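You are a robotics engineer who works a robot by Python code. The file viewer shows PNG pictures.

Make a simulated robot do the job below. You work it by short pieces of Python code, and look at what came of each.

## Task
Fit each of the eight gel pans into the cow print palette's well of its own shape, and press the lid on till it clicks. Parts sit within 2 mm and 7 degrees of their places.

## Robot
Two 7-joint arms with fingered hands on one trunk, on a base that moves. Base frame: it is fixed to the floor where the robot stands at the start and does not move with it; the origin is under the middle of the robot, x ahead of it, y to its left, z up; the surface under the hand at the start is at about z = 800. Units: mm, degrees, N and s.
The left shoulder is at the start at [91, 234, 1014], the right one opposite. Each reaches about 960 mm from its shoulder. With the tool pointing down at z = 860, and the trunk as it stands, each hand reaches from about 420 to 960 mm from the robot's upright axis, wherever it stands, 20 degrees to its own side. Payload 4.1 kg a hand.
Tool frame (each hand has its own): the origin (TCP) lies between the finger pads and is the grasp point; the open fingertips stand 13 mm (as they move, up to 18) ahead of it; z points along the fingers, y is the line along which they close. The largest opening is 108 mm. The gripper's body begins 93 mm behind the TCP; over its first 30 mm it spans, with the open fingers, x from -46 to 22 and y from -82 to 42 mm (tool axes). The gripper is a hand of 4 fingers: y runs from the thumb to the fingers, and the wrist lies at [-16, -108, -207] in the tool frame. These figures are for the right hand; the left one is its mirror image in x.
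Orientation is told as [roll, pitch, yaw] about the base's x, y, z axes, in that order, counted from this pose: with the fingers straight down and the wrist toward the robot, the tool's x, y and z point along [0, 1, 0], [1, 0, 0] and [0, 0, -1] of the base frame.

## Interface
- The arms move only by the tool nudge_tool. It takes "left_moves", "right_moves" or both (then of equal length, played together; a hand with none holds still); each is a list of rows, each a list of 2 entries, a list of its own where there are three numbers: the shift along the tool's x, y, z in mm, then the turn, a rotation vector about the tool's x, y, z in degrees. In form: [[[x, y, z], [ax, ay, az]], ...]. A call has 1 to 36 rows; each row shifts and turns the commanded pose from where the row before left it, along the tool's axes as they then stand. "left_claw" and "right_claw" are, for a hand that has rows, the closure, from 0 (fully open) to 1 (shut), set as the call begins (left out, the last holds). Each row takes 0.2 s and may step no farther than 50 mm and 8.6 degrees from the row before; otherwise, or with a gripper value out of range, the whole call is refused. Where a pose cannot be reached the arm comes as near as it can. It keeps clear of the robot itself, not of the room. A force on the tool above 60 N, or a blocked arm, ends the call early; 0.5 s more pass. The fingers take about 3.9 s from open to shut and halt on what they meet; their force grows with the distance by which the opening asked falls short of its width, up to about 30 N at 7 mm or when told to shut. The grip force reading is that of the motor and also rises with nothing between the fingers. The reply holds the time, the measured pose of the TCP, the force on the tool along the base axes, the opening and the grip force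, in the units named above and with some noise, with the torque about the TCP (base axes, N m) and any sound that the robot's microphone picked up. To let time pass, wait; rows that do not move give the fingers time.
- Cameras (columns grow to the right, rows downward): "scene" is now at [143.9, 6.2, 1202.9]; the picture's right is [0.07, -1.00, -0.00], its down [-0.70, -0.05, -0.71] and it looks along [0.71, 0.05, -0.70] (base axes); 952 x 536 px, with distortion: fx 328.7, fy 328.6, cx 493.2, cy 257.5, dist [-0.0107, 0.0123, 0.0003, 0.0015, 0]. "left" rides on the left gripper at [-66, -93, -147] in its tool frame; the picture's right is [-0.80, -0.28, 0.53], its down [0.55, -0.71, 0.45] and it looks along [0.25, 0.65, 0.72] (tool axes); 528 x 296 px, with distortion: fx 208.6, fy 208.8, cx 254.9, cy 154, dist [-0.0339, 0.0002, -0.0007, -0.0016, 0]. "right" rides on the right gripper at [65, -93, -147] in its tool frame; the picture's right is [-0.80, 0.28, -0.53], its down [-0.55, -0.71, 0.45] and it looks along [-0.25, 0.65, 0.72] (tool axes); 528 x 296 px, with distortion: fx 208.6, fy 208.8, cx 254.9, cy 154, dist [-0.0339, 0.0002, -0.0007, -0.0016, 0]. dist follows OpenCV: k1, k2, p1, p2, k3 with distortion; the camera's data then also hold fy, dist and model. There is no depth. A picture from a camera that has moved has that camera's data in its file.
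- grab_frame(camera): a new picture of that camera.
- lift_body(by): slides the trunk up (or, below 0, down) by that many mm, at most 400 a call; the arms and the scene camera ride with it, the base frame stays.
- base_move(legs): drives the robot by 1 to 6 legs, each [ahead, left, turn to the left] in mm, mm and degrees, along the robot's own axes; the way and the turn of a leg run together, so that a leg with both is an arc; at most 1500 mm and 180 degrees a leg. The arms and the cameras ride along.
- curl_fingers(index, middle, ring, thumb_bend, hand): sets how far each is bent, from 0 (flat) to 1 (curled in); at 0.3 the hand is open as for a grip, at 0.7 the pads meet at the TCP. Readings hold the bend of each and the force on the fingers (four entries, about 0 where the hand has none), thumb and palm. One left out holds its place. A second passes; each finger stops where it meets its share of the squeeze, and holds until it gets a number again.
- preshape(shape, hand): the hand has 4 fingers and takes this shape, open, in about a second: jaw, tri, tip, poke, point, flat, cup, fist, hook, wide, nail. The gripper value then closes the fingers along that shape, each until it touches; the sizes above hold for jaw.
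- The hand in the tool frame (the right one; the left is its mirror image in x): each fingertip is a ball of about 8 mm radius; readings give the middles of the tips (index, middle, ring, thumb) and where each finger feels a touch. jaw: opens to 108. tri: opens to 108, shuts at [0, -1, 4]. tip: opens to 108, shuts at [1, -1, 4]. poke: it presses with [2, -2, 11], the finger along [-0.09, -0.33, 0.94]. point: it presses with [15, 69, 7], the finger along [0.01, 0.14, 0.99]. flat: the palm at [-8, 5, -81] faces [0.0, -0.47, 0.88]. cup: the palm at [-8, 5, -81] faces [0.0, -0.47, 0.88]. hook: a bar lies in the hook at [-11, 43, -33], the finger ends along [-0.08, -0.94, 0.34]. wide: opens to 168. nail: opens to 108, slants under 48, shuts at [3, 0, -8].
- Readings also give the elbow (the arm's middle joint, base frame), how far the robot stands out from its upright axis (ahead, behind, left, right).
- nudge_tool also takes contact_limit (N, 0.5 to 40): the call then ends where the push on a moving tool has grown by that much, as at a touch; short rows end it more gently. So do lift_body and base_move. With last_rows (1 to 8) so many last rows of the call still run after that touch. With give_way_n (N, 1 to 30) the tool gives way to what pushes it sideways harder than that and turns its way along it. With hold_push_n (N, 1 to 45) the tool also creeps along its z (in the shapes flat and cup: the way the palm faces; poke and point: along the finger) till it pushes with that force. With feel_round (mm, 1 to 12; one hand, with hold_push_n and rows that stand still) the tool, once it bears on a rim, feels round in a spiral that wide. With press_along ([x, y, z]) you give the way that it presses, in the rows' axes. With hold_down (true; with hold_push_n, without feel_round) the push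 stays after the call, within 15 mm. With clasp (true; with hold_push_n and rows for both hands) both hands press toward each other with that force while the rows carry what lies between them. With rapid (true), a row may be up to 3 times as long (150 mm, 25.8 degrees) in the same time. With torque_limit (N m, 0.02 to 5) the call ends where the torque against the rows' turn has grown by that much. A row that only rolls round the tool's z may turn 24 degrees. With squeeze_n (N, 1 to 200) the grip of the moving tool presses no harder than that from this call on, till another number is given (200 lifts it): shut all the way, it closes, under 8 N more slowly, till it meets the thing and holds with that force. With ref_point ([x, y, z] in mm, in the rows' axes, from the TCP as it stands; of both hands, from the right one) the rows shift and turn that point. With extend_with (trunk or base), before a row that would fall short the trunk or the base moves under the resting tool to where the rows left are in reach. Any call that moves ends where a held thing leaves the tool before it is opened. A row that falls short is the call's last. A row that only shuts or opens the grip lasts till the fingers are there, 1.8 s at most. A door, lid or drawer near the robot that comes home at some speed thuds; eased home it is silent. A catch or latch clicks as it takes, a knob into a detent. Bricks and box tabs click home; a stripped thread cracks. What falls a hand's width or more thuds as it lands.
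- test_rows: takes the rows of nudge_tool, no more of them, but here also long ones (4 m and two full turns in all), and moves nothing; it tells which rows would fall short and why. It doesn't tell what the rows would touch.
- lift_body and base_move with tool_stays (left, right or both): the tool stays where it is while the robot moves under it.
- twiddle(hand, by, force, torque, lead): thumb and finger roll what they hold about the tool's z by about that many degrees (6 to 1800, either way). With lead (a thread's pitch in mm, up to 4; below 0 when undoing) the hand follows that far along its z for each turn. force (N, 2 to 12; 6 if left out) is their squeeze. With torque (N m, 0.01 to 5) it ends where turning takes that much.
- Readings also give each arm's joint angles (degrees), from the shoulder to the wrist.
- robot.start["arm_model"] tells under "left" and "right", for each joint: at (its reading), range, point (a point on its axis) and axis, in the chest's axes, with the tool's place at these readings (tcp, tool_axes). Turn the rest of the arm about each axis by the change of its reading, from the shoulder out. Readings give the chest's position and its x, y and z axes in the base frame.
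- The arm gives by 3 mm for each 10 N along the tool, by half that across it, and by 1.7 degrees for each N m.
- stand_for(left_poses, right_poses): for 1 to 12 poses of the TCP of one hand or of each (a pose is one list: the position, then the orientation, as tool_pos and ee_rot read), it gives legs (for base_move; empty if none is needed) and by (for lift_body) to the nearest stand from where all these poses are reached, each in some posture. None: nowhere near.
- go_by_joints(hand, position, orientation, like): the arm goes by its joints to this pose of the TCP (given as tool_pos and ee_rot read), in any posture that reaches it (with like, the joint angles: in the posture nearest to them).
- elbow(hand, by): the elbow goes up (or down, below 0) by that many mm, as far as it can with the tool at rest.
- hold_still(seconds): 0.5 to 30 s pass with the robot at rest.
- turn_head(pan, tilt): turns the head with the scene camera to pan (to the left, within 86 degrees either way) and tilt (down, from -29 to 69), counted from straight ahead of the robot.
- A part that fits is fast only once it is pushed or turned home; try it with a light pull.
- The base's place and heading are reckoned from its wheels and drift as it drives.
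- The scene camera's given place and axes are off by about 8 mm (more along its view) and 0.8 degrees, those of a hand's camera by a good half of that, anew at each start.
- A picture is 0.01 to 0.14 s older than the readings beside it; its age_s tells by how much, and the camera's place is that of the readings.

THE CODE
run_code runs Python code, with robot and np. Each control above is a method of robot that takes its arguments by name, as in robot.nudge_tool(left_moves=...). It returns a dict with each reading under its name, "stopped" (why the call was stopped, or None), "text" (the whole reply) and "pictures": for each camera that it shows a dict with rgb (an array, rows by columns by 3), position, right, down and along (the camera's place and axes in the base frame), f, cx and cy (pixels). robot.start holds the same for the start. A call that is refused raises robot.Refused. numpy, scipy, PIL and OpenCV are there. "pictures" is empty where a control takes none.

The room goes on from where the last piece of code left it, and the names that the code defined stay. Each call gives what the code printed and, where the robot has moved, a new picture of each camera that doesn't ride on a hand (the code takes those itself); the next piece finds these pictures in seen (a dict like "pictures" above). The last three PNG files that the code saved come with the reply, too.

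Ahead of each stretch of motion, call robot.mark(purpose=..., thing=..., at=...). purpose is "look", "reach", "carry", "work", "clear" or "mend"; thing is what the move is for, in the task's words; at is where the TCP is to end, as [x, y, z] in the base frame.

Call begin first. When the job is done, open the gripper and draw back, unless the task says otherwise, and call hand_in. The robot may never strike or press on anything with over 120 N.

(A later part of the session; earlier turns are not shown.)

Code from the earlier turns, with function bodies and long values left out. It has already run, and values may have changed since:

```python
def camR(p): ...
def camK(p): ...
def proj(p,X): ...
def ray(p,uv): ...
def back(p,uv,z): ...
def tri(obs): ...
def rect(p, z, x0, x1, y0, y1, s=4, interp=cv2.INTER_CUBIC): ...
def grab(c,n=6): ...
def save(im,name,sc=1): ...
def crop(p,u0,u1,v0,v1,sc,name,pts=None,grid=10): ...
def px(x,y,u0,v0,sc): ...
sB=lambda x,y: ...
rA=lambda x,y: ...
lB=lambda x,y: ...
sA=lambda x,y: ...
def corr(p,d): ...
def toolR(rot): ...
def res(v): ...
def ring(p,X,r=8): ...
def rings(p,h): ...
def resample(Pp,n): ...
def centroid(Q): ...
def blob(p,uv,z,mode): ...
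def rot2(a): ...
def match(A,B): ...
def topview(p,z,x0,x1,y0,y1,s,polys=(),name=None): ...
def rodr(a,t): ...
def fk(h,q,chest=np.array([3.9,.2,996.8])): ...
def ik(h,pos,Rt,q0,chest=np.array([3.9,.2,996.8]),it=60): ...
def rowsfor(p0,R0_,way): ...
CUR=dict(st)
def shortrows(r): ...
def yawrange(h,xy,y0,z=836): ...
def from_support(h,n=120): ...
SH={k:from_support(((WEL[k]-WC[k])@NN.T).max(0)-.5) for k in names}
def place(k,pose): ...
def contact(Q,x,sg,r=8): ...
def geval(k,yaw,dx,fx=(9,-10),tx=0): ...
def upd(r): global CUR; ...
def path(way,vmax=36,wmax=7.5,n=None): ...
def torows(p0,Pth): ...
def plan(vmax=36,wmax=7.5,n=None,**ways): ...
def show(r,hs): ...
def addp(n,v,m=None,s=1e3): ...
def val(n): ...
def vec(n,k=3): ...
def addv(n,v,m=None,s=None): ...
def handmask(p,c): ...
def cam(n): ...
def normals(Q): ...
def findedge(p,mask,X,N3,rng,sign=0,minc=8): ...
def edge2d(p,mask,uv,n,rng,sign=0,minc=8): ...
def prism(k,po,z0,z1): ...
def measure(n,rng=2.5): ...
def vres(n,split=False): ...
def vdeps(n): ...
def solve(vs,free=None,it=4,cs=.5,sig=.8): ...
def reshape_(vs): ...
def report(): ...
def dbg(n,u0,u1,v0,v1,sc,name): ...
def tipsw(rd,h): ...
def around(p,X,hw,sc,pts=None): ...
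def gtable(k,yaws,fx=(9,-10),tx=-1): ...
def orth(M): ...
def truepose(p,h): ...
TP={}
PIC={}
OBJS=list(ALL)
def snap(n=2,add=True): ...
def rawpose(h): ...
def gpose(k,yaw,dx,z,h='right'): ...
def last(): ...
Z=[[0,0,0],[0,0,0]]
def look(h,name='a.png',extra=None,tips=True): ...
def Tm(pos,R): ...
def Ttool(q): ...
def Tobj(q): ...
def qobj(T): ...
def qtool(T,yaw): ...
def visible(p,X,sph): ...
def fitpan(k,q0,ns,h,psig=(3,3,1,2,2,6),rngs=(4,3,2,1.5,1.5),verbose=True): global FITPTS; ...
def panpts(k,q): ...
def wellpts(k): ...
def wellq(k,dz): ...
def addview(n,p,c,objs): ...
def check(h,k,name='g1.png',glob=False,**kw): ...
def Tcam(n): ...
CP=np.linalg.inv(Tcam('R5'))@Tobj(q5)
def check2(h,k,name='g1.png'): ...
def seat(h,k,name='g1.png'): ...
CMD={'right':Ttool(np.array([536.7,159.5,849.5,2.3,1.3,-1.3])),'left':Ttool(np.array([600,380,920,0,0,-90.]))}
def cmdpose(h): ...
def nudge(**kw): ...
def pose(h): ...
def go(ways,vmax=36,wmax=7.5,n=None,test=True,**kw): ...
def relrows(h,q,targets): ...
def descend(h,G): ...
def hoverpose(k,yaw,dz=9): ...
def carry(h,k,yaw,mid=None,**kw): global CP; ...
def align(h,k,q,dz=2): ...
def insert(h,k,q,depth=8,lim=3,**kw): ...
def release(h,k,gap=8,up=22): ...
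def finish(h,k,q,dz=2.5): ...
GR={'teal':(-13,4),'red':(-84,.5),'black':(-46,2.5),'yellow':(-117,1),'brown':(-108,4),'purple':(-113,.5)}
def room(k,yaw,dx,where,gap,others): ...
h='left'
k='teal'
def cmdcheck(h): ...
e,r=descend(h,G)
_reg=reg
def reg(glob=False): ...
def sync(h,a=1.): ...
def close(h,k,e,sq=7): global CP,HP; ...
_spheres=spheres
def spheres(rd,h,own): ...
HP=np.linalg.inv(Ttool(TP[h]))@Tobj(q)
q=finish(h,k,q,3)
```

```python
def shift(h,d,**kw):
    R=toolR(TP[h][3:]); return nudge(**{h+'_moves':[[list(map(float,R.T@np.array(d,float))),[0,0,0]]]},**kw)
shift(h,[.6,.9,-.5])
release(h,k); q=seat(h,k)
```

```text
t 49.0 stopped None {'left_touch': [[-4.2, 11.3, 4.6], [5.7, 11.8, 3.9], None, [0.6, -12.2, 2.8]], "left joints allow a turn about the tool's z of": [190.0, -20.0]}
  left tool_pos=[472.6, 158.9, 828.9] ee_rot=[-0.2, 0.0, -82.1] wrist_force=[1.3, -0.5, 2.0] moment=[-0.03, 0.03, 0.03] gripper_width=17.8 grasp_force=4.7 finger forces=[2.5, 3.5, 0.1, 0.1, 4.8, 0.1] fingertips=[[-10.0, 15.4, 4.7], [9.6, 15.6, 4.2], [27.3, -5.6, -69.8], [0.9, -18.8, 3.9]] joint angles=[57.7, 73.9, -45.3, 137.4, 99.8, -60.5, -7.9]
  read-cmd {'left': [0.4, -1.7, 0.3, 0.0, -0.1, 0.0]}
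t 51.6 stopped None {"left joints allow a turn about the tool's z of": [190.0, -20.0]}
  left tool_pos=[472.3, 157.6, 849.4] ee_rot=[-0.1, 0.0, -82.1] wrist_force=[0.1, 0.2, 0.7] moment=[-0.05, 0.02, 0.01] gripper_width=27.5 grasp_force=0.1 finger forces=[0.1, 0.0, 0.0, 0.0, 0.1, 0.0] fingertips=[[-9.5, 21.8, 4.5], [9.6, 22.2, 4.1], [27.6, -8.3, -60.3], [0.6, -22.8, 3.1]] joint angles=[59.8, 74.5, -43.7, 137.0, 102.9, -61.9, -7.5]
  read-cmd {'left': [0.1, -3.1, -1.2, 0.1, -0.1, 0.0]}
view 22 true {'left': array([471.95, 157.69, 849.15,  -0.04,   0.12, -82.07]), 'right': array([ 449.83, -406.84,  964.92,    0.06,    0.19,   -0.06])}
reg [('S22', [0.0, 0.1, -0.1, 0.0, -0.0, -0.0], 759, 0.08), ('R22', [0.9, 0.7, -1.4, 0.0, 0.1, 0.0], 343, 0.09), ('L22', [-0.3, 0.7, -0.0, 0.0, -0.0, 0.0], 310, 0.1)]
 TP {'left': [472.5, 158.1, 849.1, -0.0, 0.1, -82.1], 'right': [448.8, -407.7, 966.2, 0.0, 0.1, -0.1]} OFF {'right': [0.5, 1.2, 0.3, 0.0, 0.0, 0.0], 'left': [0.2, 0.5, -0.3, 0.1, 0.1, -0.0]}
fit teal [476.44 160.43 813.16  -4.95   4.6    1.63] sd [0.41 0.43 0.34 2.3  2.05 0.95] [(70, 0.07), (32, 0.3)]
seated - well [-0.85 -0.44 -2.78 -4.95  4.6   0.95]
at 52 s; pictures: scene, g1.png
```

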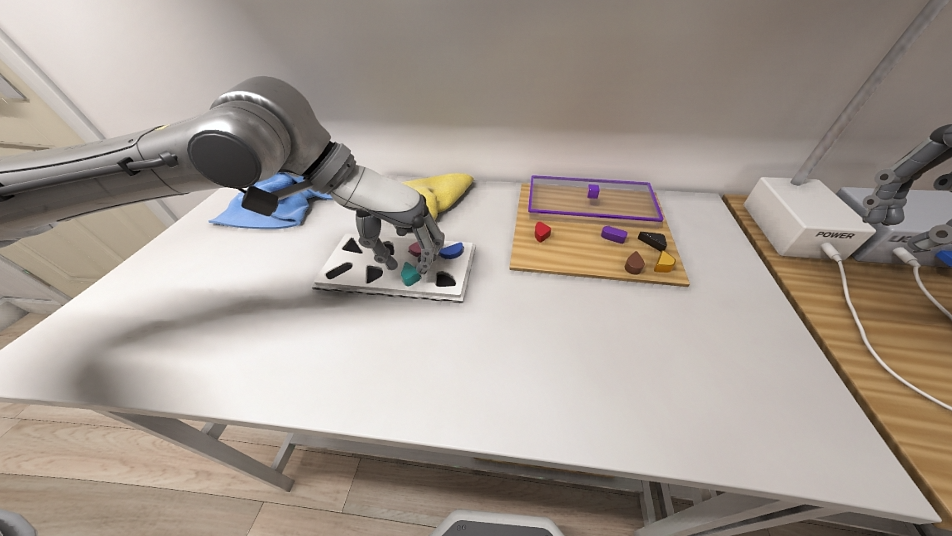

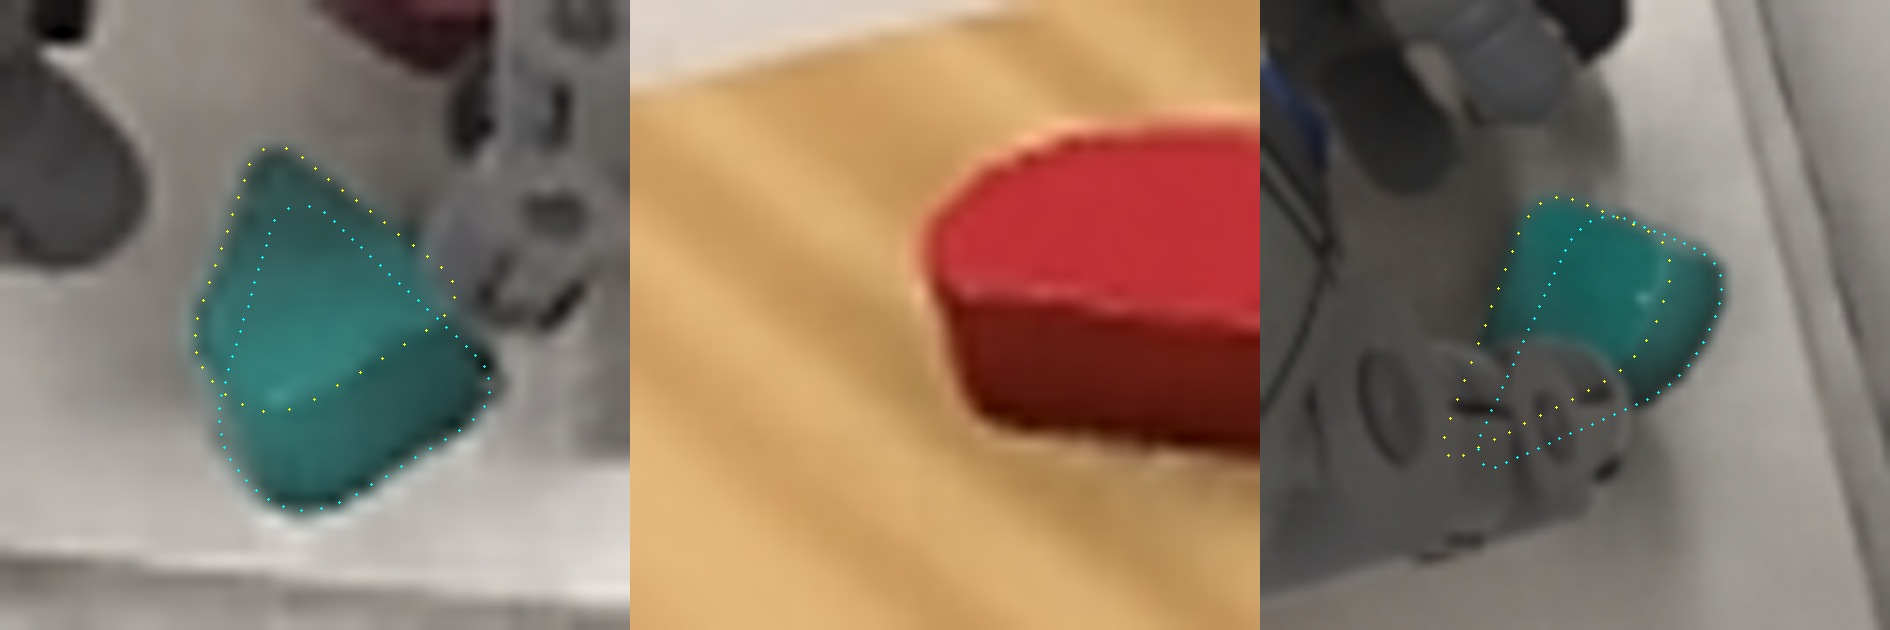

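```python
def highpoint(k,q,inset=1.):
    T=Tobj(q); up=-T[:2,2]/np.linalg.norm(T[:2,2]); X=np.c_[SH[k],np.full(120,15.7)]@T[:3,:3].T+T[:3,3]; c=T[:3,3]+15.7*T[:3,2]
    d=X[:,:2]-c[:2]; i=(d@up/np.linalg.norm(d,axis=1)).argmax(); return X[i]-np.r_[up*inset,0],up
X,up=highpoint(k,q,0); print(X,up)
sync(h); c=pose(h); tip=toolR(c[3:])@np.array(CUR[h+'_fingertips'][0])
A=c.copy(); A[:3]=X+[0,0,7.5+4]-tip; print(c,A)
robot.mark(purpose='mend',thing='teal gel pan',at=list(A[:3]-[0,0,9]))
nudge(**plan(vmax=10,**{h:[A]}))
R=toolR(c[3:]); d=list(map(float,R.T@np.r_[up*.15,-1.5]))
nudge(left_moves=[[d,[0,0,0]]]*9,contact_limit=6)
q=seat(h,k); look(h,'b.png')
```

```text
[467.33770472 150.3816733  830.57141253] [-0.6807788  -0.73248906]
[472.48207776 158.12606059 849.07334285  -0.12577296   0.16294957 -82.14052186] [473.77896358 173.26460245 846.6125289   -0.12577296   0.16294957 -82.14052186]
t 52.8 stopped None {"left joints allow a turn about the tool's z of": [190.0, -20.0]}
  left tool_pos=[472.6, 173.6, 847.6] ee_rot=[-0.2, 0.0, -82.1] wrist_force=[0.0, -0.5, -0.3] moment=[0.0, 0.01, 0.03] gripper_width=27.5 grasp_force=0.1 finger forces=[0.1, 0.1, 0.1, 0.0, 0.0, 0.0] fingertips=[[-9.5, 21.8, 4.5], [9.6, 22.2, 4.1], [27.6, -8.3, -60.3], [0.6, -22.8, 3.1]] joint angles=[58.4, 76.4, -42.7, 136.4, 104.8, -61.7, -10.4]
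  read-cmd {'left': [-1.0, 0.9, 0.7, 0.0, -0.1, 0.0]}
t 55.4 stopped stopped in row 9 (left hand): the force on the tool changed by as much as was asked; the commanded pose now lies on the row's line, as far along as the tool got {'left_touch': [[-7.0, 22.5, 13.6], [10.0, 19.1, 11.7], None, None], "left joints allow a turn about the tool's z of": [190.0, -20.0], 'stopped in row 9 (left hand)': "the force on the tool changed by as much as was asked; the commanded pose now lies on the row's line, as far along as the tool got"}
  left tool_pos=[472.1, 172.1, 836.1] ee_rot=[-0.2, -0.1, -82.1] wrist_force=[0.5, 0.2, 2.4] moment=[-0.03, -0.04, -0.01] gripper_width=28.2 grasp_force=0.1 finger forces=[1.7, 0.3, 0.1, 0.0, 0.1, 0.0] fingertips=[[-8.6, 21.4, 3.7], [9.6, 22.2, 4.1], [27.6, -8.3, -60.3], [0.6, -22.8, 3.1]] joint angles=[57.2, 76.0, -43.5, 136.7, 102.9, -60.9, -10.4]
  read-cmd {'left': [-0.8, 0.2, 0.0, 0.0, -0.2, 0.0]}
view 23 true {'left': array([472.48, 171.06, 835.9 ,  -0.18,  -0.01, -82.11]), 'right': array([ 449.82, -406.82,  964.9 ,    0.06,    0.2 ,   -0.05])}
reg [('S23', [0.0, 0.1, -0.0, 0.0, -0.0, -0.0], 711, 0.07), ('R23', [0.7, 0.6, -1.1, 0.0, 0.1, 0.0], 339, 0.09), ('L23', [-0.4, 0.2, 0.2, -0.0, -0.1, 0.0], 347, 0.09)]
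 TP {'left': [473.1, 171.0, 836.0, -0.1, -0.0, -82.1], 'right': [449.0, -407.5, 966.0, 0.0, 0.1, -0.1]} OFF {'right': [0.7, 1.4, 0.1, 0.0, 0.0, 0.0], 'left': [1.0, -1.1, -0.1, 0.1, 0.1, 0.0]}
fit teal [477.12 160.69 810.75   0.17  -0.5    1.4 ] sd [0.43 0.53 0.47 2.49 2.32 1.04] [(50, 0.06), (17, 0.1)]
seated - well [-0.17 -0.17 -5.19  0.17 -0.5   0.72]
at 55 s; pictures: scene, g1.png, b.png
```

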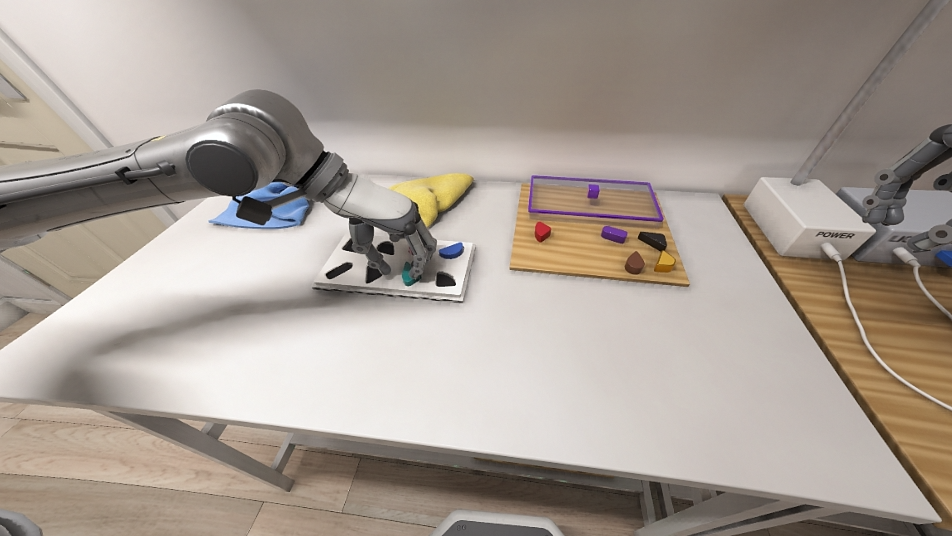

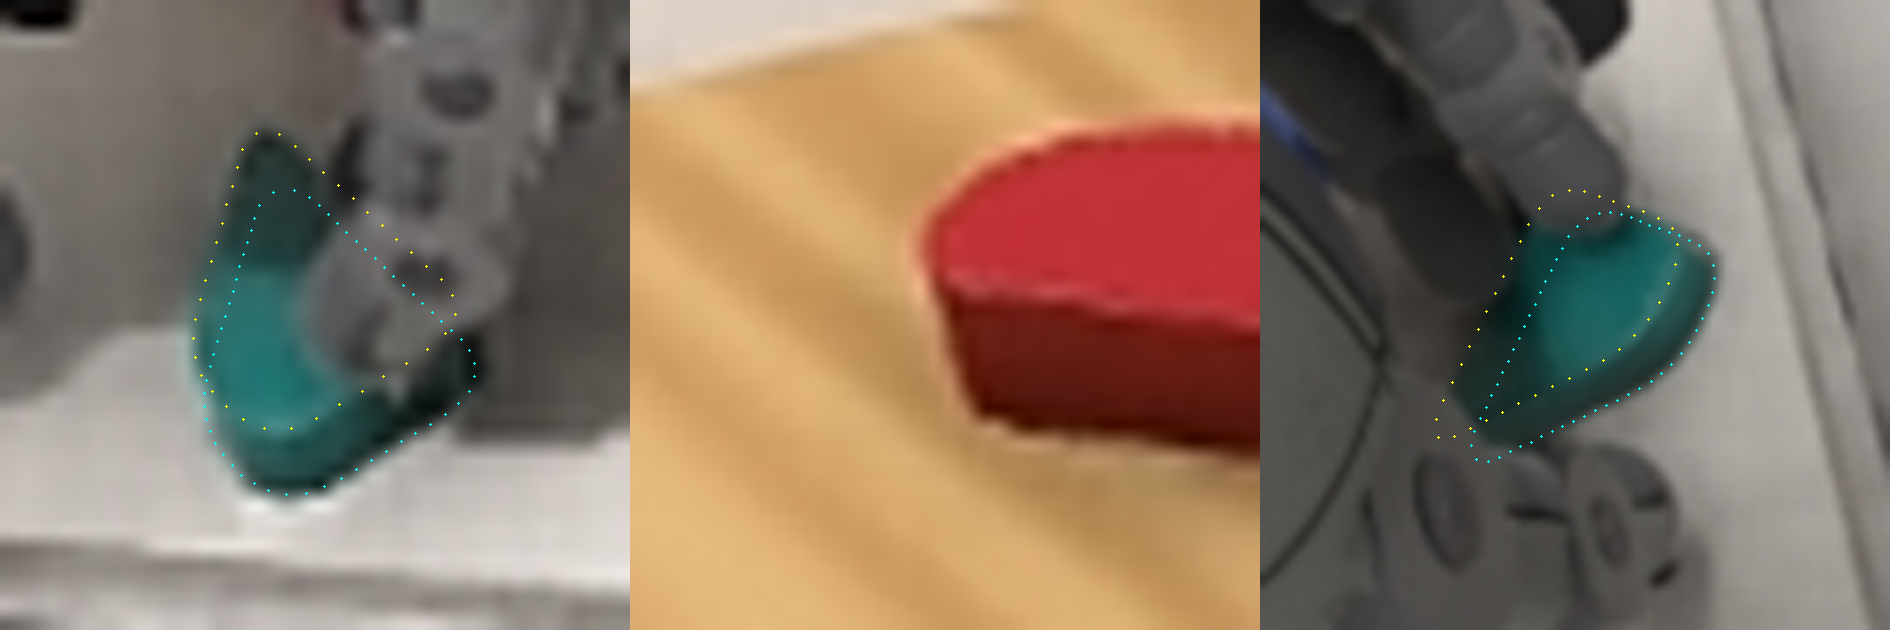

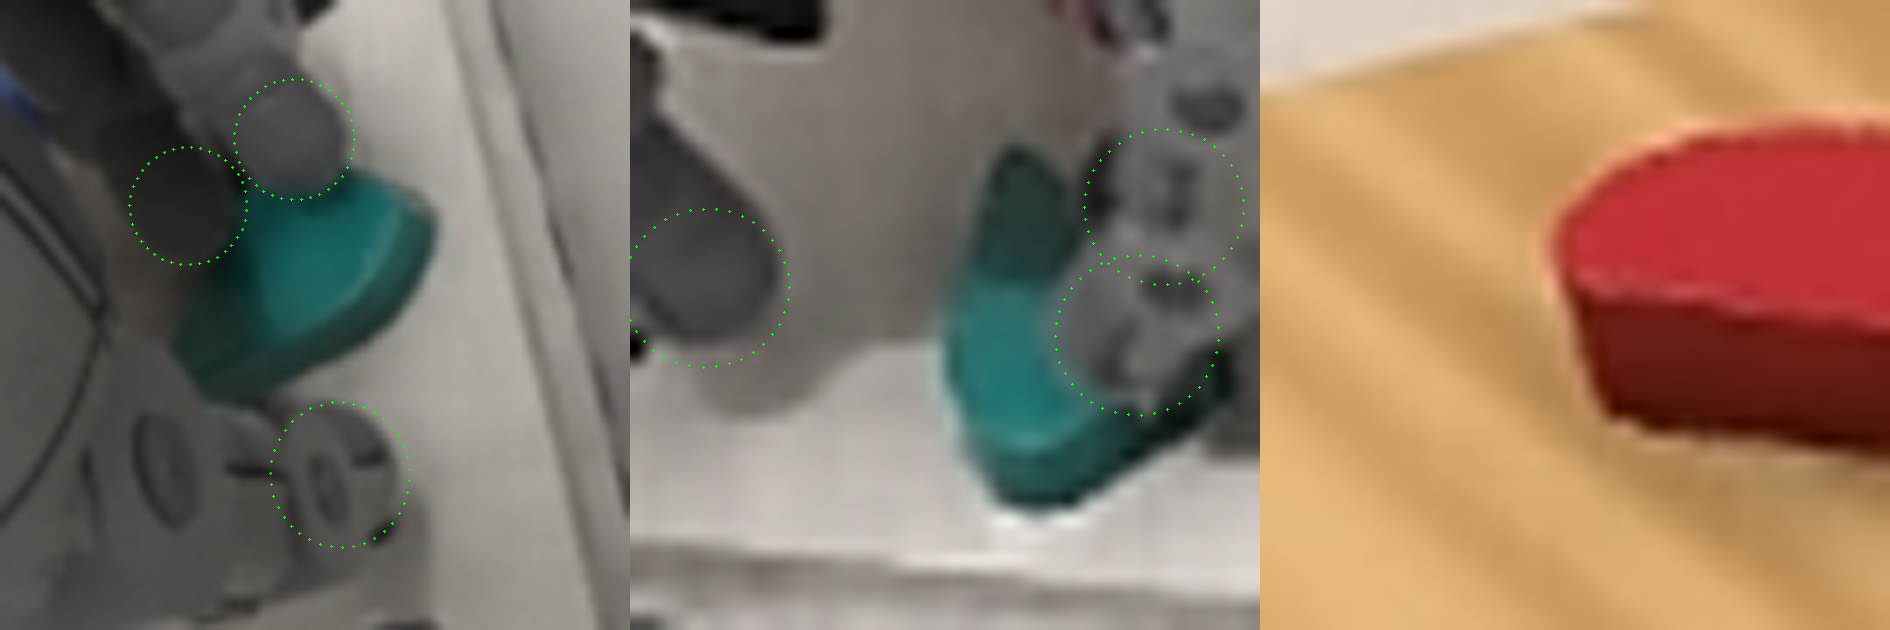

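```python
GZ=16.2
def reach(h,k,opening,rise=0):
    G=gpose(k,GR[k][0],GR[k][1]+.3,val('zb')+GZ,h); sync(h); c=pose(h); d=G-c; d[2]=0; up=np.array([0,0,1,0,0,0.])
    way=([c+rise*up] if rise else [])+[c+d*.12+(20+rise)*up,G-d*.1+52*up,G+37*up,G+26*up]
    pl=plan(**{h:way}); t=robot.test_rows(**pl)['text']
    if 'fall short' in t: print(t); raise RuntimeError('short')
    robot.mark(purpose='reach',thing=k+' gel pan',at=list(G[:3]))
    nudge(**pl,**{h+'_claw':1-opening/108}); snap(); reg(True); sync(h,.85)
    return gpose(k,GR[k][0],GR[k][1]+.3,val('zb')+GZ,h)
def seated(ks,ns=None):
    for kk in ks:
        qq=fitpan(kk,wellq(kk,-5),ns or last(),'scene',psig=(.4,.4,4,4,4,2),rngs=(2,2,1.5,1.5),verbose=False); print('seated',kk,(qq-wellq(kk,0)).round(2),{n:len(v) for n,v in FITPTS.items()})
def pick(h,k,G):
    e,r=descend(h,G)
    if np.abs(e[:3]).max()<3.5 and not r['stopped'] and not r.get(h+'_touch'): return close(h,k,e)
    look(h,'g1.png')
k='red'; G=reach(h,k,36,rise=14); seated(['pink','blue','teal'])
q=pick(h,k,G)
```

```text
t 58.2 stopped None {"left joints allow a turn about the tool's z of": [160.0, -170.0]}
  left tool_pos=[592.1, -46.6, 853.3] ee_rot=[0.1, 0.1, -84.0] wrist_force=[0.1, 0.4, 0.0] moment=[-0.02, 0.01, 0.02] gripper_width=35.6 grasp_force=0.1 finger forces=[0.0, 0.0, 0.1, 0.0, 0.0, 0.0] fingertips=[[-9.5, 25.8, 4.3], [10.2, 26.0, 3.3], [27.6, -8.3, -60.3], [1.8, -27.3, 2.9]] joint angles=[77.4, 39.4, -56.4, 107.3, 90.5, -66.7, -2.4]
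  read-cmd {'left': [-1.1, -0.9, 0.2, 0.2, 0.2, 0.0]}
view 24 true {'left': array([592.56, -48.31, 852.62,   0.07,   0.16, -83.96]), 'right': array([ 449.74, -407.25,  964.78,    0.09,    0.19,   -0.05])}
reg [('S24', [0.0, 0.0, 0.0, 0.0, -0.0, -0.0], 774, 0.08), ('R24', [0.4, 0.2, -0.9, 0.0, 0.1, -0.0], 329, 0.09), ('L24', [0.6, 1.5, -0.7, 0.0, -0.1, -0.1], 315, 0.09)]
 TP {'left': [592.5, -46.8, 852.2, 0.0, 0.1, -83.9], 'right': [449.3, -407.6, 965.7, 0.1, 0.1, -0.1]} OFF {'right': [1.1, 1.8, -0.1, 0.1, 0.0, 0.0], 'left': [0.4, -0.2, -1.1, -0.1, -0.0, 0.1]}
seated pink [ 0.2  -0.53 -5.74 -0.53 -2.77  1.39] {'S24': 50, 'R24': 0, 'L24': 0}
seated blue [-0.02  0.03 -5.74 -0.74 -1.28 -0.12] {'S24': 56, 'R24': 0, 'L24': 0}
seated teal [-0.01 -0.02 -6.04 -0.03 -0.85  0.21] {'S24': 77, 'R24': 0, 'L24': 0}
t 60.3 stopped None {"left joints allow a turn about the tool's z of": [160.0, -190.0]}
  left tool_pos=[594.5, -44.5, 826.2] ee_rot=[0.0, 0.2, -84.3] wrist_force=[0.2, -0.4, 0.4] moment=[-0.01, -0.02, 0.02] gripper_width=35.6 grasp_force=0.1 finger forces=[0.1, 0.1, 0.0, 0.0, 0.1, 0.0] fingertips=[[-9.5, 25.8, 4.3], [10.2, 26.0, 3.3], [27.6, -8.3, -60.3], [1.8, -27.3, 2.9]] joint angles=[75.1, 38.9, -57.6, 106.9, 88.9, -65.5, -4.2]
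  read-cmd {'left': [0.6, 2.1, -1.9, -0.1, 0.2, -0.2]}
view 25 true {'left': array([595.14, -44.92, 825.29,  -0.03,   0.23, -84.4 ]), 'right': array([ 449.82, -407.27,  964.78,    0.09,    0.2 ,   -0.06])}
reg [('S25', [0.1, 0.0, -0.1, 0.0, -0.0, -0.0], 758, 0.08), ('R25', [0.5, 0.4, -0.7, 0.0, 0.1, -0.0], 311, 0.1), ('L25', [-0.7, -0.2, -0.0, 0.1, -0.1, -0.0], 299, 0.09)]
 TP {'left': [595.8, -45.4, 826.0, 0.0, 0.1, -84.4], 'right': [449.4, -407.7, 965.5, 0.1, 0.1, -0.1]} OFF {'right': [1.1, 1.6, -0.2, 0.1, 0.0, 0.0], 'left': [1.3, -0.9, -0.2, 0.0, -0.1, -0.1]}
grasp err [-1.51 -1.41  0.96 -0.01 -0.12  0.37]
t 62.4 stopped None {'left_mean force': [0.1, -0.26, 0.27], 'left_touch': [[-4.8, 13.5, 4.7], [6.6, 14.5, 4.0], None, [-0.2, -12.3, 2.6]], 'right_mean force': [0.12, 0.09, -0.27], "left joints allow a turn about the tool's z of": [170.0, -190.0]}
  left tool_pos=[594.0, -46.0, 827.1] ee_rot=[0.0, 0.2, -84.3] wrist_force=[0.3, -0.1, 0.4] moment=[0.02, 0.0, 0.0] gripper_width=18.5 grasp_force=6.9 finger forces=[3.5, 3.1, 0.0, 0.1, 6.3, 0.0] fingertips=[[-8.9, 16.8, 4.3], [10.3, 18.4, 4.1], [27.0, -7.5, -69.0], [1.2, -18.2, 3.0]] joint angles=[75.2, 38.8, -57.6, 107.1, 88.7, -65.5, -3.8]
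  read-cmd {'left': [1.5, 1.9, -1.8, -0.1, 0.2, -0.2]}
view 26 true {'left': array([593.86, -46.83, 826.07,   0.03,   0.17, -84.36]), 'right': array([ 449.82, -407.27,  964.67,    0.09,    0.2 ,   -0.06])}
reg [('S26', [0.0, 0.0, -0.1, 0.0, -0.0, -0.0], 708, 0.07), ('R26', [0.6, 0.3, -0.8, 0.0, 0.0, 0.0], 282, 0.09), ('L26', [-0.3, -0.2, -0.4, 0.0, -0.0, 0.0], 265, 0.08)]
 TP {'left': [594.0, -46.9, 826.6, 0.1, 0.1, -84.4], 'right': [449.4, -407.8, 965.5, 0.1, 0.1, -0.1]} OFF {'right': [1.1, 1.5, -0.2, 0.1, 0.0, 0.0], 'left': [-0.0, -0.9, -0.5, 0.1, -0.1, -0.1]}
fit red [595.05 -45.92 811.49   0.02   0.18 132.64] sd [0.16 0.16 0.13 0.88 0.72 0.7 ] [(98, 0.15), (66, 0.11), (76, 0.15)]
moved by [0.   0.47 0.74 0.02 0.18 1.49]
at 62 s; pictures: scene, g1.png
```

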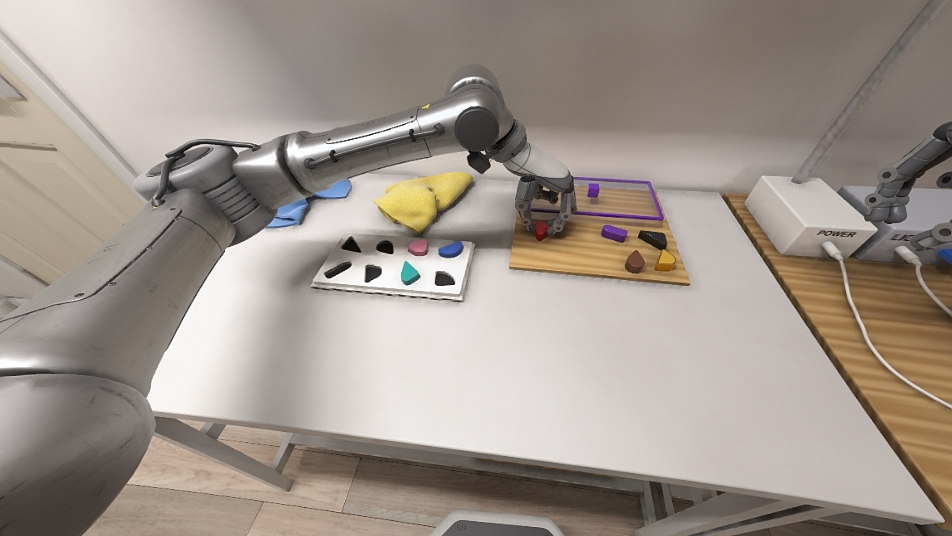

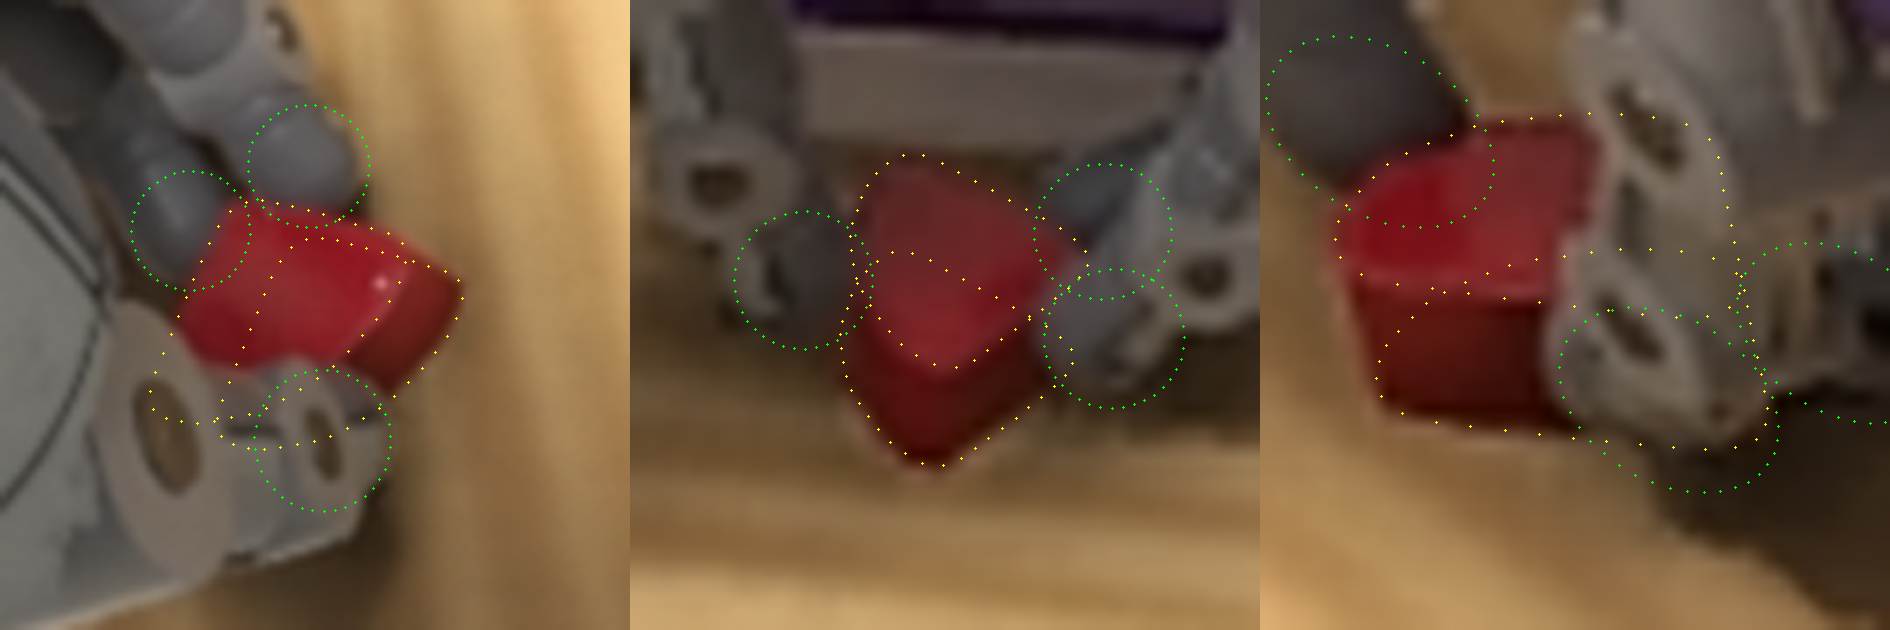

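```python
q=carry(h,k,-215)
```

```text
hover [ 474.2  107.4  840.1    0.3    0.1 -217.1]
t 67.1 stopped None {'left_touch': [[-5.1, 13.6, 3.6], [5.3, 13.8, 3.8], None, [0.1, -12.4, 2.3]], "left joints allow a turn about the tool's z of": [60.0, -140.0]}
  left tool_pos=[473.2, 108.9, 842.0] ee_rot=[0.0, -0.2, 143.0] wrist_force=[-0.4, -0.2, -0.9] moment=[0.0, -0.01, 0.01] gripper_width=19.8 grasp_force=6.8 finger forces=[3.6, 3.1, 0.0, 0.0, 6.3, 0.1] fingertips=[[-8.9, 16.8, 4.3], [10.3, 18.4, 4.1], [27.1, -4.0, -71.5], [1.2, -18.2, 3.0]] joint angles=[100.1, 43.8, -82.2, 112.0, 132.3, -104.6, -128.7]
  read-cmd {'left': [-0.8, 0.8, 1.1, -0.3, -0.2, -0.0]}
view 27 true {'left': array([ 472.27,  109.22,  842.13,   -0.1 ,   -0.09, -216.91]), 'right': array([ 449.84, -407.08,  964.8 ,    0.07,    0.2 ,   -0.05])}
reg [('S27', [0.0, 0.2, 0.4, -0.0, 0.0, -0.0], 681, 0.07), ('R27', [0.6, 0.2, -0.7, 0.1, 0.1, 0.0], 281, 0.09), ('L27', [0.1, -0.4, -1.3, -0.1, 0.1, -0.0], 342, 0.13)]
 TP {'left': [473.6, 109.2, 842.9, -0.2, 0.1, -216.9], 'right': [449.6, -407.6, 965.6, 0.1, 0.1, -0.1]} OFF {'right': [1.2, 1.6, -0.2, 0.1, 0.0, 0.0], 'left': [0.4, 0.3, 0.9, -0.2, 0.3, 0.1]}
fit red [473.1  108.14 826.84   0.27   0.24  -0.41] sd [0.26 0.22 0.2  0.95 1.52 0.72] [(77, 0.1), (77, 0.15)]
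pan - well [-0.81  2.15 10.84  0.27  0.24 -0.35]
pred [-0.3   1.88 11.71  0.35 -0.23  0.18]
at 67 s; pictures: scene, g1.png
```

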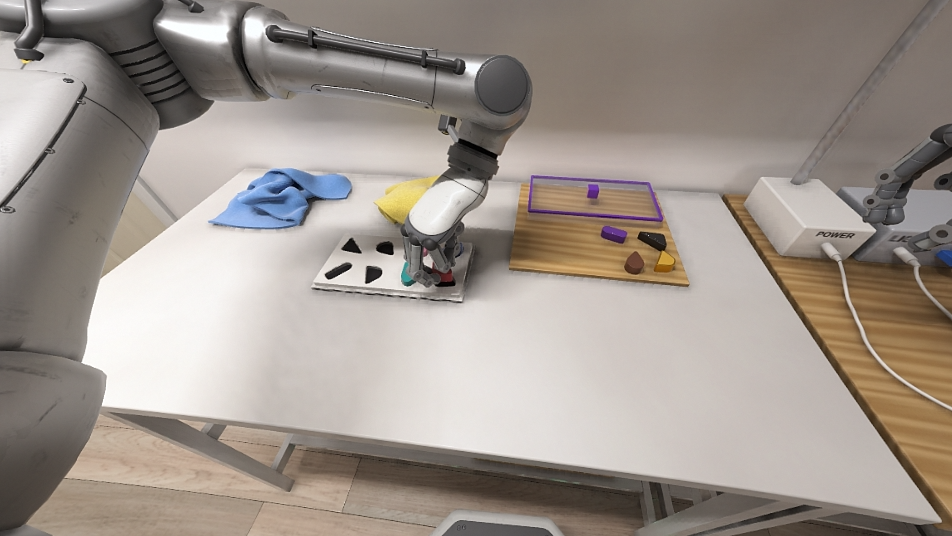

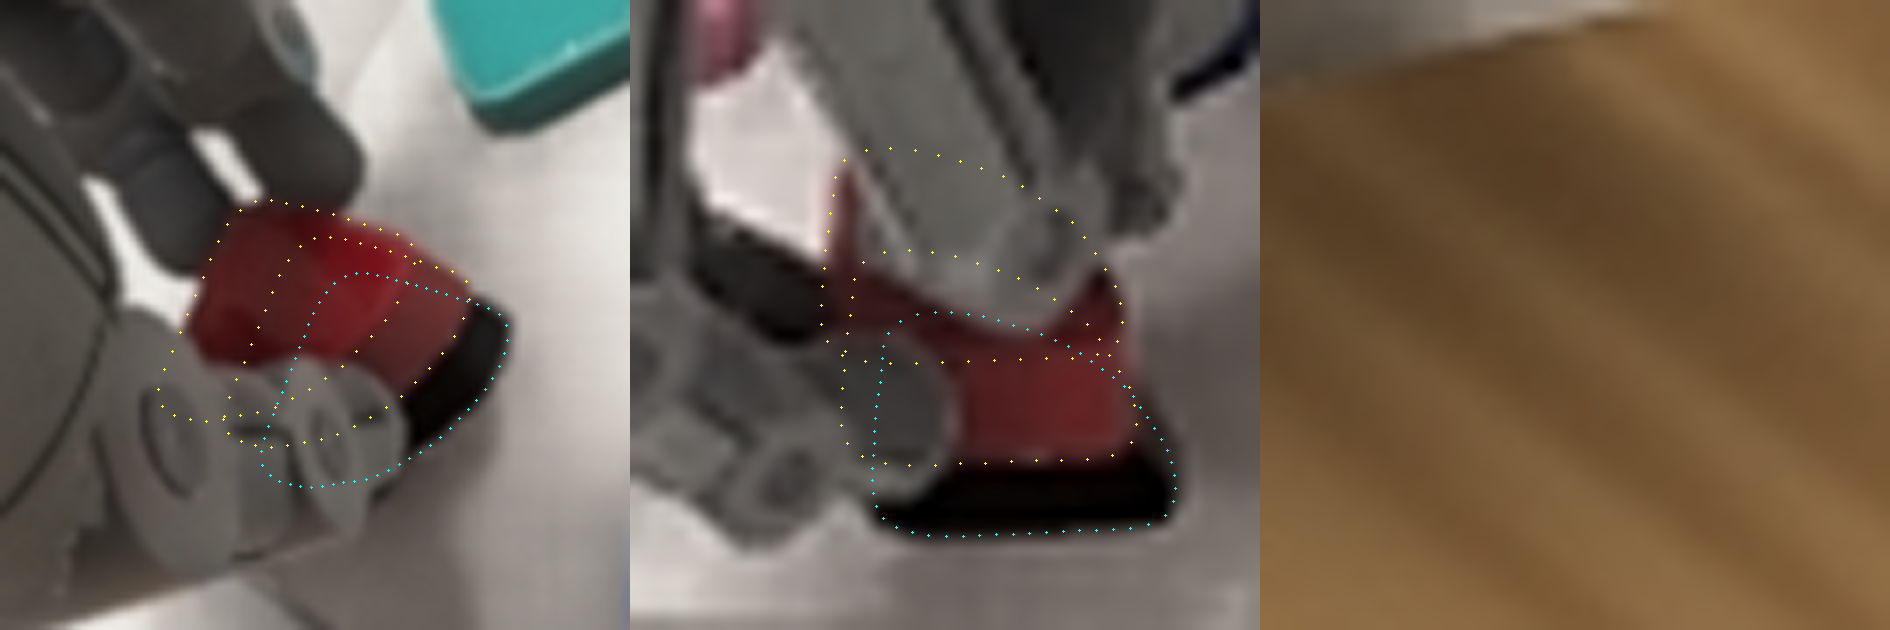

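```python
def insert(h,k,q,depth=8,lim=4.5,**kw):
    t=wellq(k,0); d=t-q; z0=q[2]-t[2]; zs=np.r_[z0-.3,np.arange(z0-1.3,-depth-.1,-1.3)]; T=[]
    for i,z in enumerate(zs):
        x=q+d*np.array([1,1,0,0,0,.8]); x[2]=t[2]+z; T.append(x)
    T0=Ttool(TP[h]); HP_=np.linalg.inv(T0)@Tobj(q); Ts=[Tobj(t)@np.linalg.inv(HP_) for t in T]
    return nudge(**{h+'_moves':rowsfor(T0[:3,3],T0[:3,:3],[(T[:3,3],T[:3,:3]) for T in Ts])},contact_limit=lim,**kw)
def finish(h,k,q,dz=3):
    sync(h,.85); align(h,k,q,dz); q=check2(h,k); e=q-wellq(k,0)
    if np.hypot(e[0],e[1])<1.3 and abs(e[5])<2 and e[2]>.3:
        insert(h,k,q); q=check2(h,k)
    return q
q=finish(h,k,q)
```

```text
t 68.2 stopped None {'left_touch': [[-4.8, 12.8, 3.8], [6.2, 14.6, 3.8], None, [-0.2, -11.7, 2.3]], "left joints allow a turn about the tool's z of": [60.0, -160.0]}
  left tool_pos=[474.1, 105.7, 834.6] ee_rot=[0.0, -0.2, 143.1] wrist_force=[1.0, 0.5, -0.1] moment=[-0.01, -0.02, 0.01] gripper_width=19.3 grasp_force=7.5 finger forces=[3.6, 3.1, 0.1, 0.1, 6.4, 0.1] fingertips=[[-8.9, 16.8, 4.3], [10.3, 18.4, 4.1], [27.1, -4.0, -71.5], [1.2, -18.2, 3.0]] joint angles=[102.6, 43.2, -86.1, 111.6, 132.8, -101.8, -130.7]
  read-cmd {'left': [0.2, -1.1, 0.4, -0.0, -0.2, -0.3]}
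view 28 true {'left': array([ 472.93,  106.67,  835.34,   -0.05,   -0.12, -216.92]), 'right': array([ 449.96, -407.15,  964.79,    0.09,    0.19,   -0.05])}
reg [('S28', [-0.1, 0.1, -0.0, 0.0, -0.0, -0.0], 684, 0.07), ('R28', [0.7, 0.4, -0.7, 0.0, 0.0, 0.0], 285, 0.09), ('L28', [0.5, -0.4, -0.9, -0.1, 0.2, 0.0], 343, 0.14)]
 TP {'left': [474.2, 107.0, 835.5, -0.1, 0.1, -217.0], 'right': [449.5, -407.7, 965.6, 0.1, 0.1, -0.1]} OFF {'right': [1.1, 1.6, -0.2, 0.1, 0.0, 0.0], 'left': [0.1, 1.3, 0.9, -0.1, 0.3, -0.1]}
pan - well [-0.25 -0.09  3.53  0.24  0.29 -0.42]
t 70.5 stopped stopped in row 9 (left hand): the force on the tool changed by as much as was asked; the commanded pose now lies on the row's line, as far along as the tool got {'left_touch': [[-6.5, 13.2, 4.2], [5.8, 14.1, 3.2], None, [0.0, -10.8, 3.2]], "left joints allow a turn about the tool's z of": [60.0, -140.0], 'stopped in row 9 (left hand)': "the force on the tool changed by as much as was asked; the commanded pose now lies on the row's line, as far along as the tool got"}
  left tool_pos=[474.0, 106.3, 827.3] ee_rot=[-0.2, 0.2, 143.6] wrist_force=[0.9, -0.3, 0.4] moment=[-0.03, 0.01, 0.02] gripper_width=19.0 grasp_force=6.9 finger forces=[3.8, 3.3, 0.0, 0.0, 6.8, 0.1] fingertips=[[-9.5, 17.1, 5.3], [10.3, 18.4, 4.1], [27.1, -4.0, -71.5], [0.7, -17.1, 3.3]] joint angles=[101.9, 43.1, -86.3, 112.0, 131.9, -101.1, -129.9]
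  read-cmd {'left': [-0.1, -0.6, 0.0, -0.2, 0.2, -0.1]}
view 29 true {'left': array([ 472.66,  106.82,  826.76,   -0.36,    0.21, -216.47]), 'right': array([ 449.89, -407.27,  964.66,    0.09,    0.21,   -0.06])}
reg [('S29', [-0.0, 0.0, 0.1, 0.0, -0.0, -0.0], 683, 0.07), ('R29', [0.5, 0.4, -0.6, 0.0, 0.0, 0.0], 280, 0.09), ('L29', [-0.2, -0.8, -2.0, -0.1, 0.1, -0.0], 340, 0.13)]
 TP {'left': [474.1, 107.0, 828.3, -0.5, 0.3, -216.5], 'right': [449.5, -407.8, 965.3, 0.1, 0.2, -0.1]} OFF {'right': [1.1, 1.5, -0.4, 0.1, 0.1, 0.0], 'left': [0.1, 0.7, 1.0, -0.3, 0.1, -0.1]}
pan - well [-0.18 -0.07 -3.7   0.35 -0.15  0.1 ]
at 71 s; pictures: scene, g1.png
```

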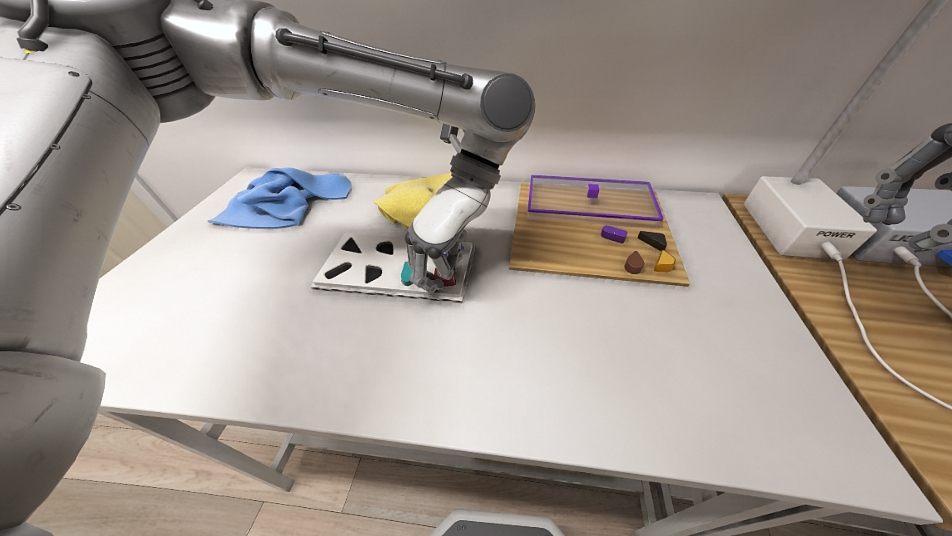

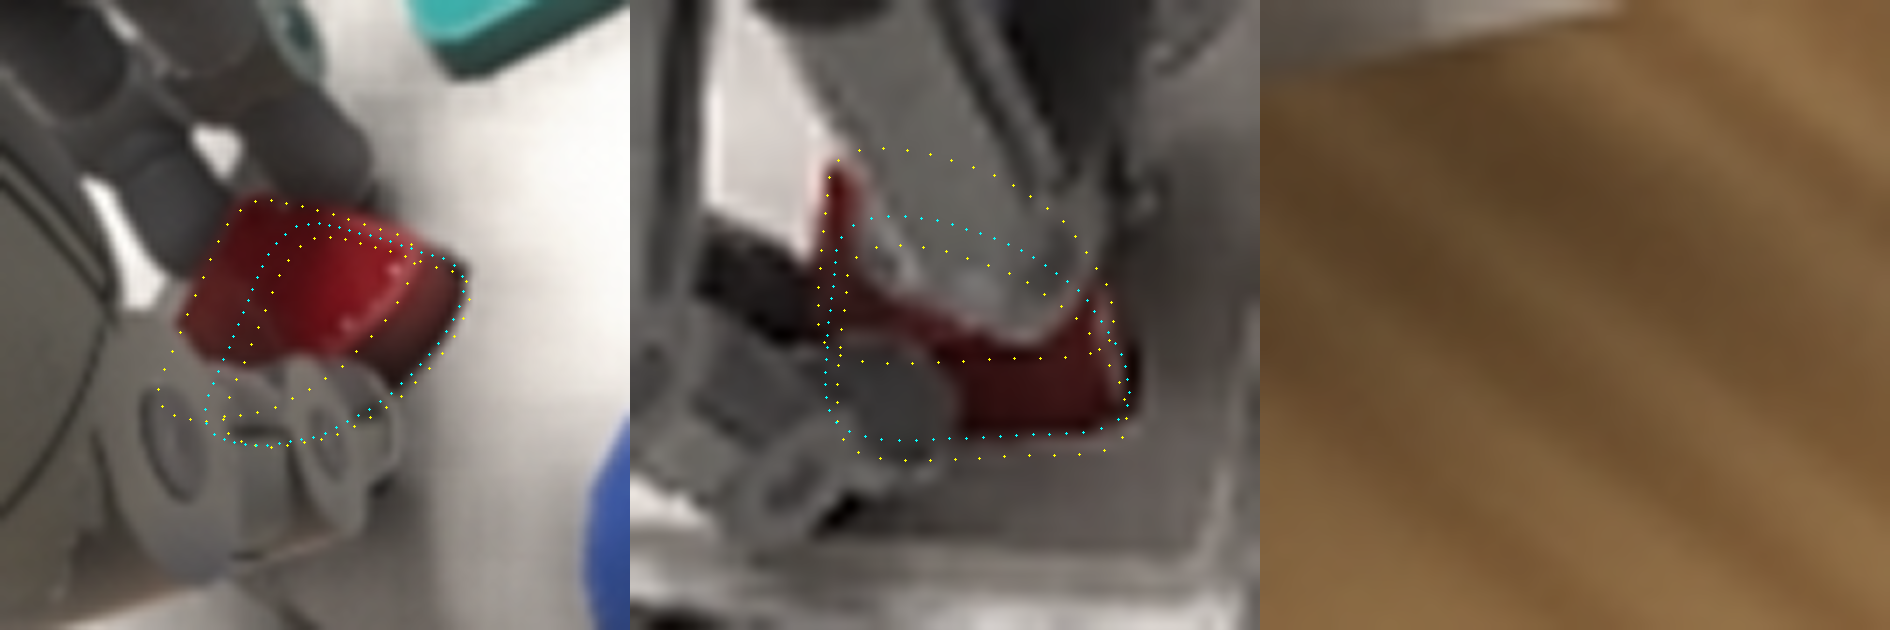

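```python
release(h,k); q=seat(h,k)
```

```text
t 73.2 stopped None {"left joints allow a turn about the tool's z of": [60.0, -160.0]}
  left tool_pos=[474.5, 106.5, 849.5] ee_rot=[-0.2, 0.3, 143.5] wrist_force=[0.0, 0.3, 0.8] moment=[-0.02, -0.02, -0.01] gripper_width=29.7 grasp_force=0.0 finger forces=[0.1, 0.1, 0.0, 0.0, 0.1, 0.0] fingertips=[[-9.4, 21.7, 4.1], [9.8, 21.6, 4.6], [27.1, -7.8, -60.3], [1.2, -21.7, 3.8]] joint angles=[103.3, 43.8, -84.8, 111.5, 133.9, -103.0, -129.8]
  read-cmd {'left': [0.3, -0.4, 0.2, -0.2, 0.3, -0.2]}
view 30 true {'left': array([ 473.46,  104.6 ,  848.82,   -0.37,    0.34, -216.44]), 'right': array([ 448.99, -407.53,  965.65,    0.07,    0.1 ,   -0.14])}
reg [('S30', [-0.1, 0.0, -0.1, 0.0, -0.0, -0.0], 689, 0.07), ('R30', [0.1, 0.1, -0.1, 0.0, 0.0, -0.0], 282, 0.08), ('L30', [0.8, -2.0, -0.8, -0.0, 0.1, -0.0], 347, 0.12)]
 TP {'left': [474.4, 106.7, 849.6, -0.5, 0.4, -216.5], 'right': [448.9, -407.6, 965.7, 0.1, 0.1, -0.1]} OFF {'right': [0.5, 1.8, 0.0, 0.1, 0.0, -0.0], 'left': [-0.1, 0.2, 0.1, -0.3, 0.1, 0.0]}
fit red [474.13 105.88 812.34  -7.29  -3.49  -0.58] sd [0.25 0.26 0.24 1.33 2.05 0.75] [(33, 0.06), (59, 0.08)]
seated - well [ 0.22 -0.1  -3.66 -7.29 -3.49 -0.52]
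at 73 s; pictures: scene, g1.png
```

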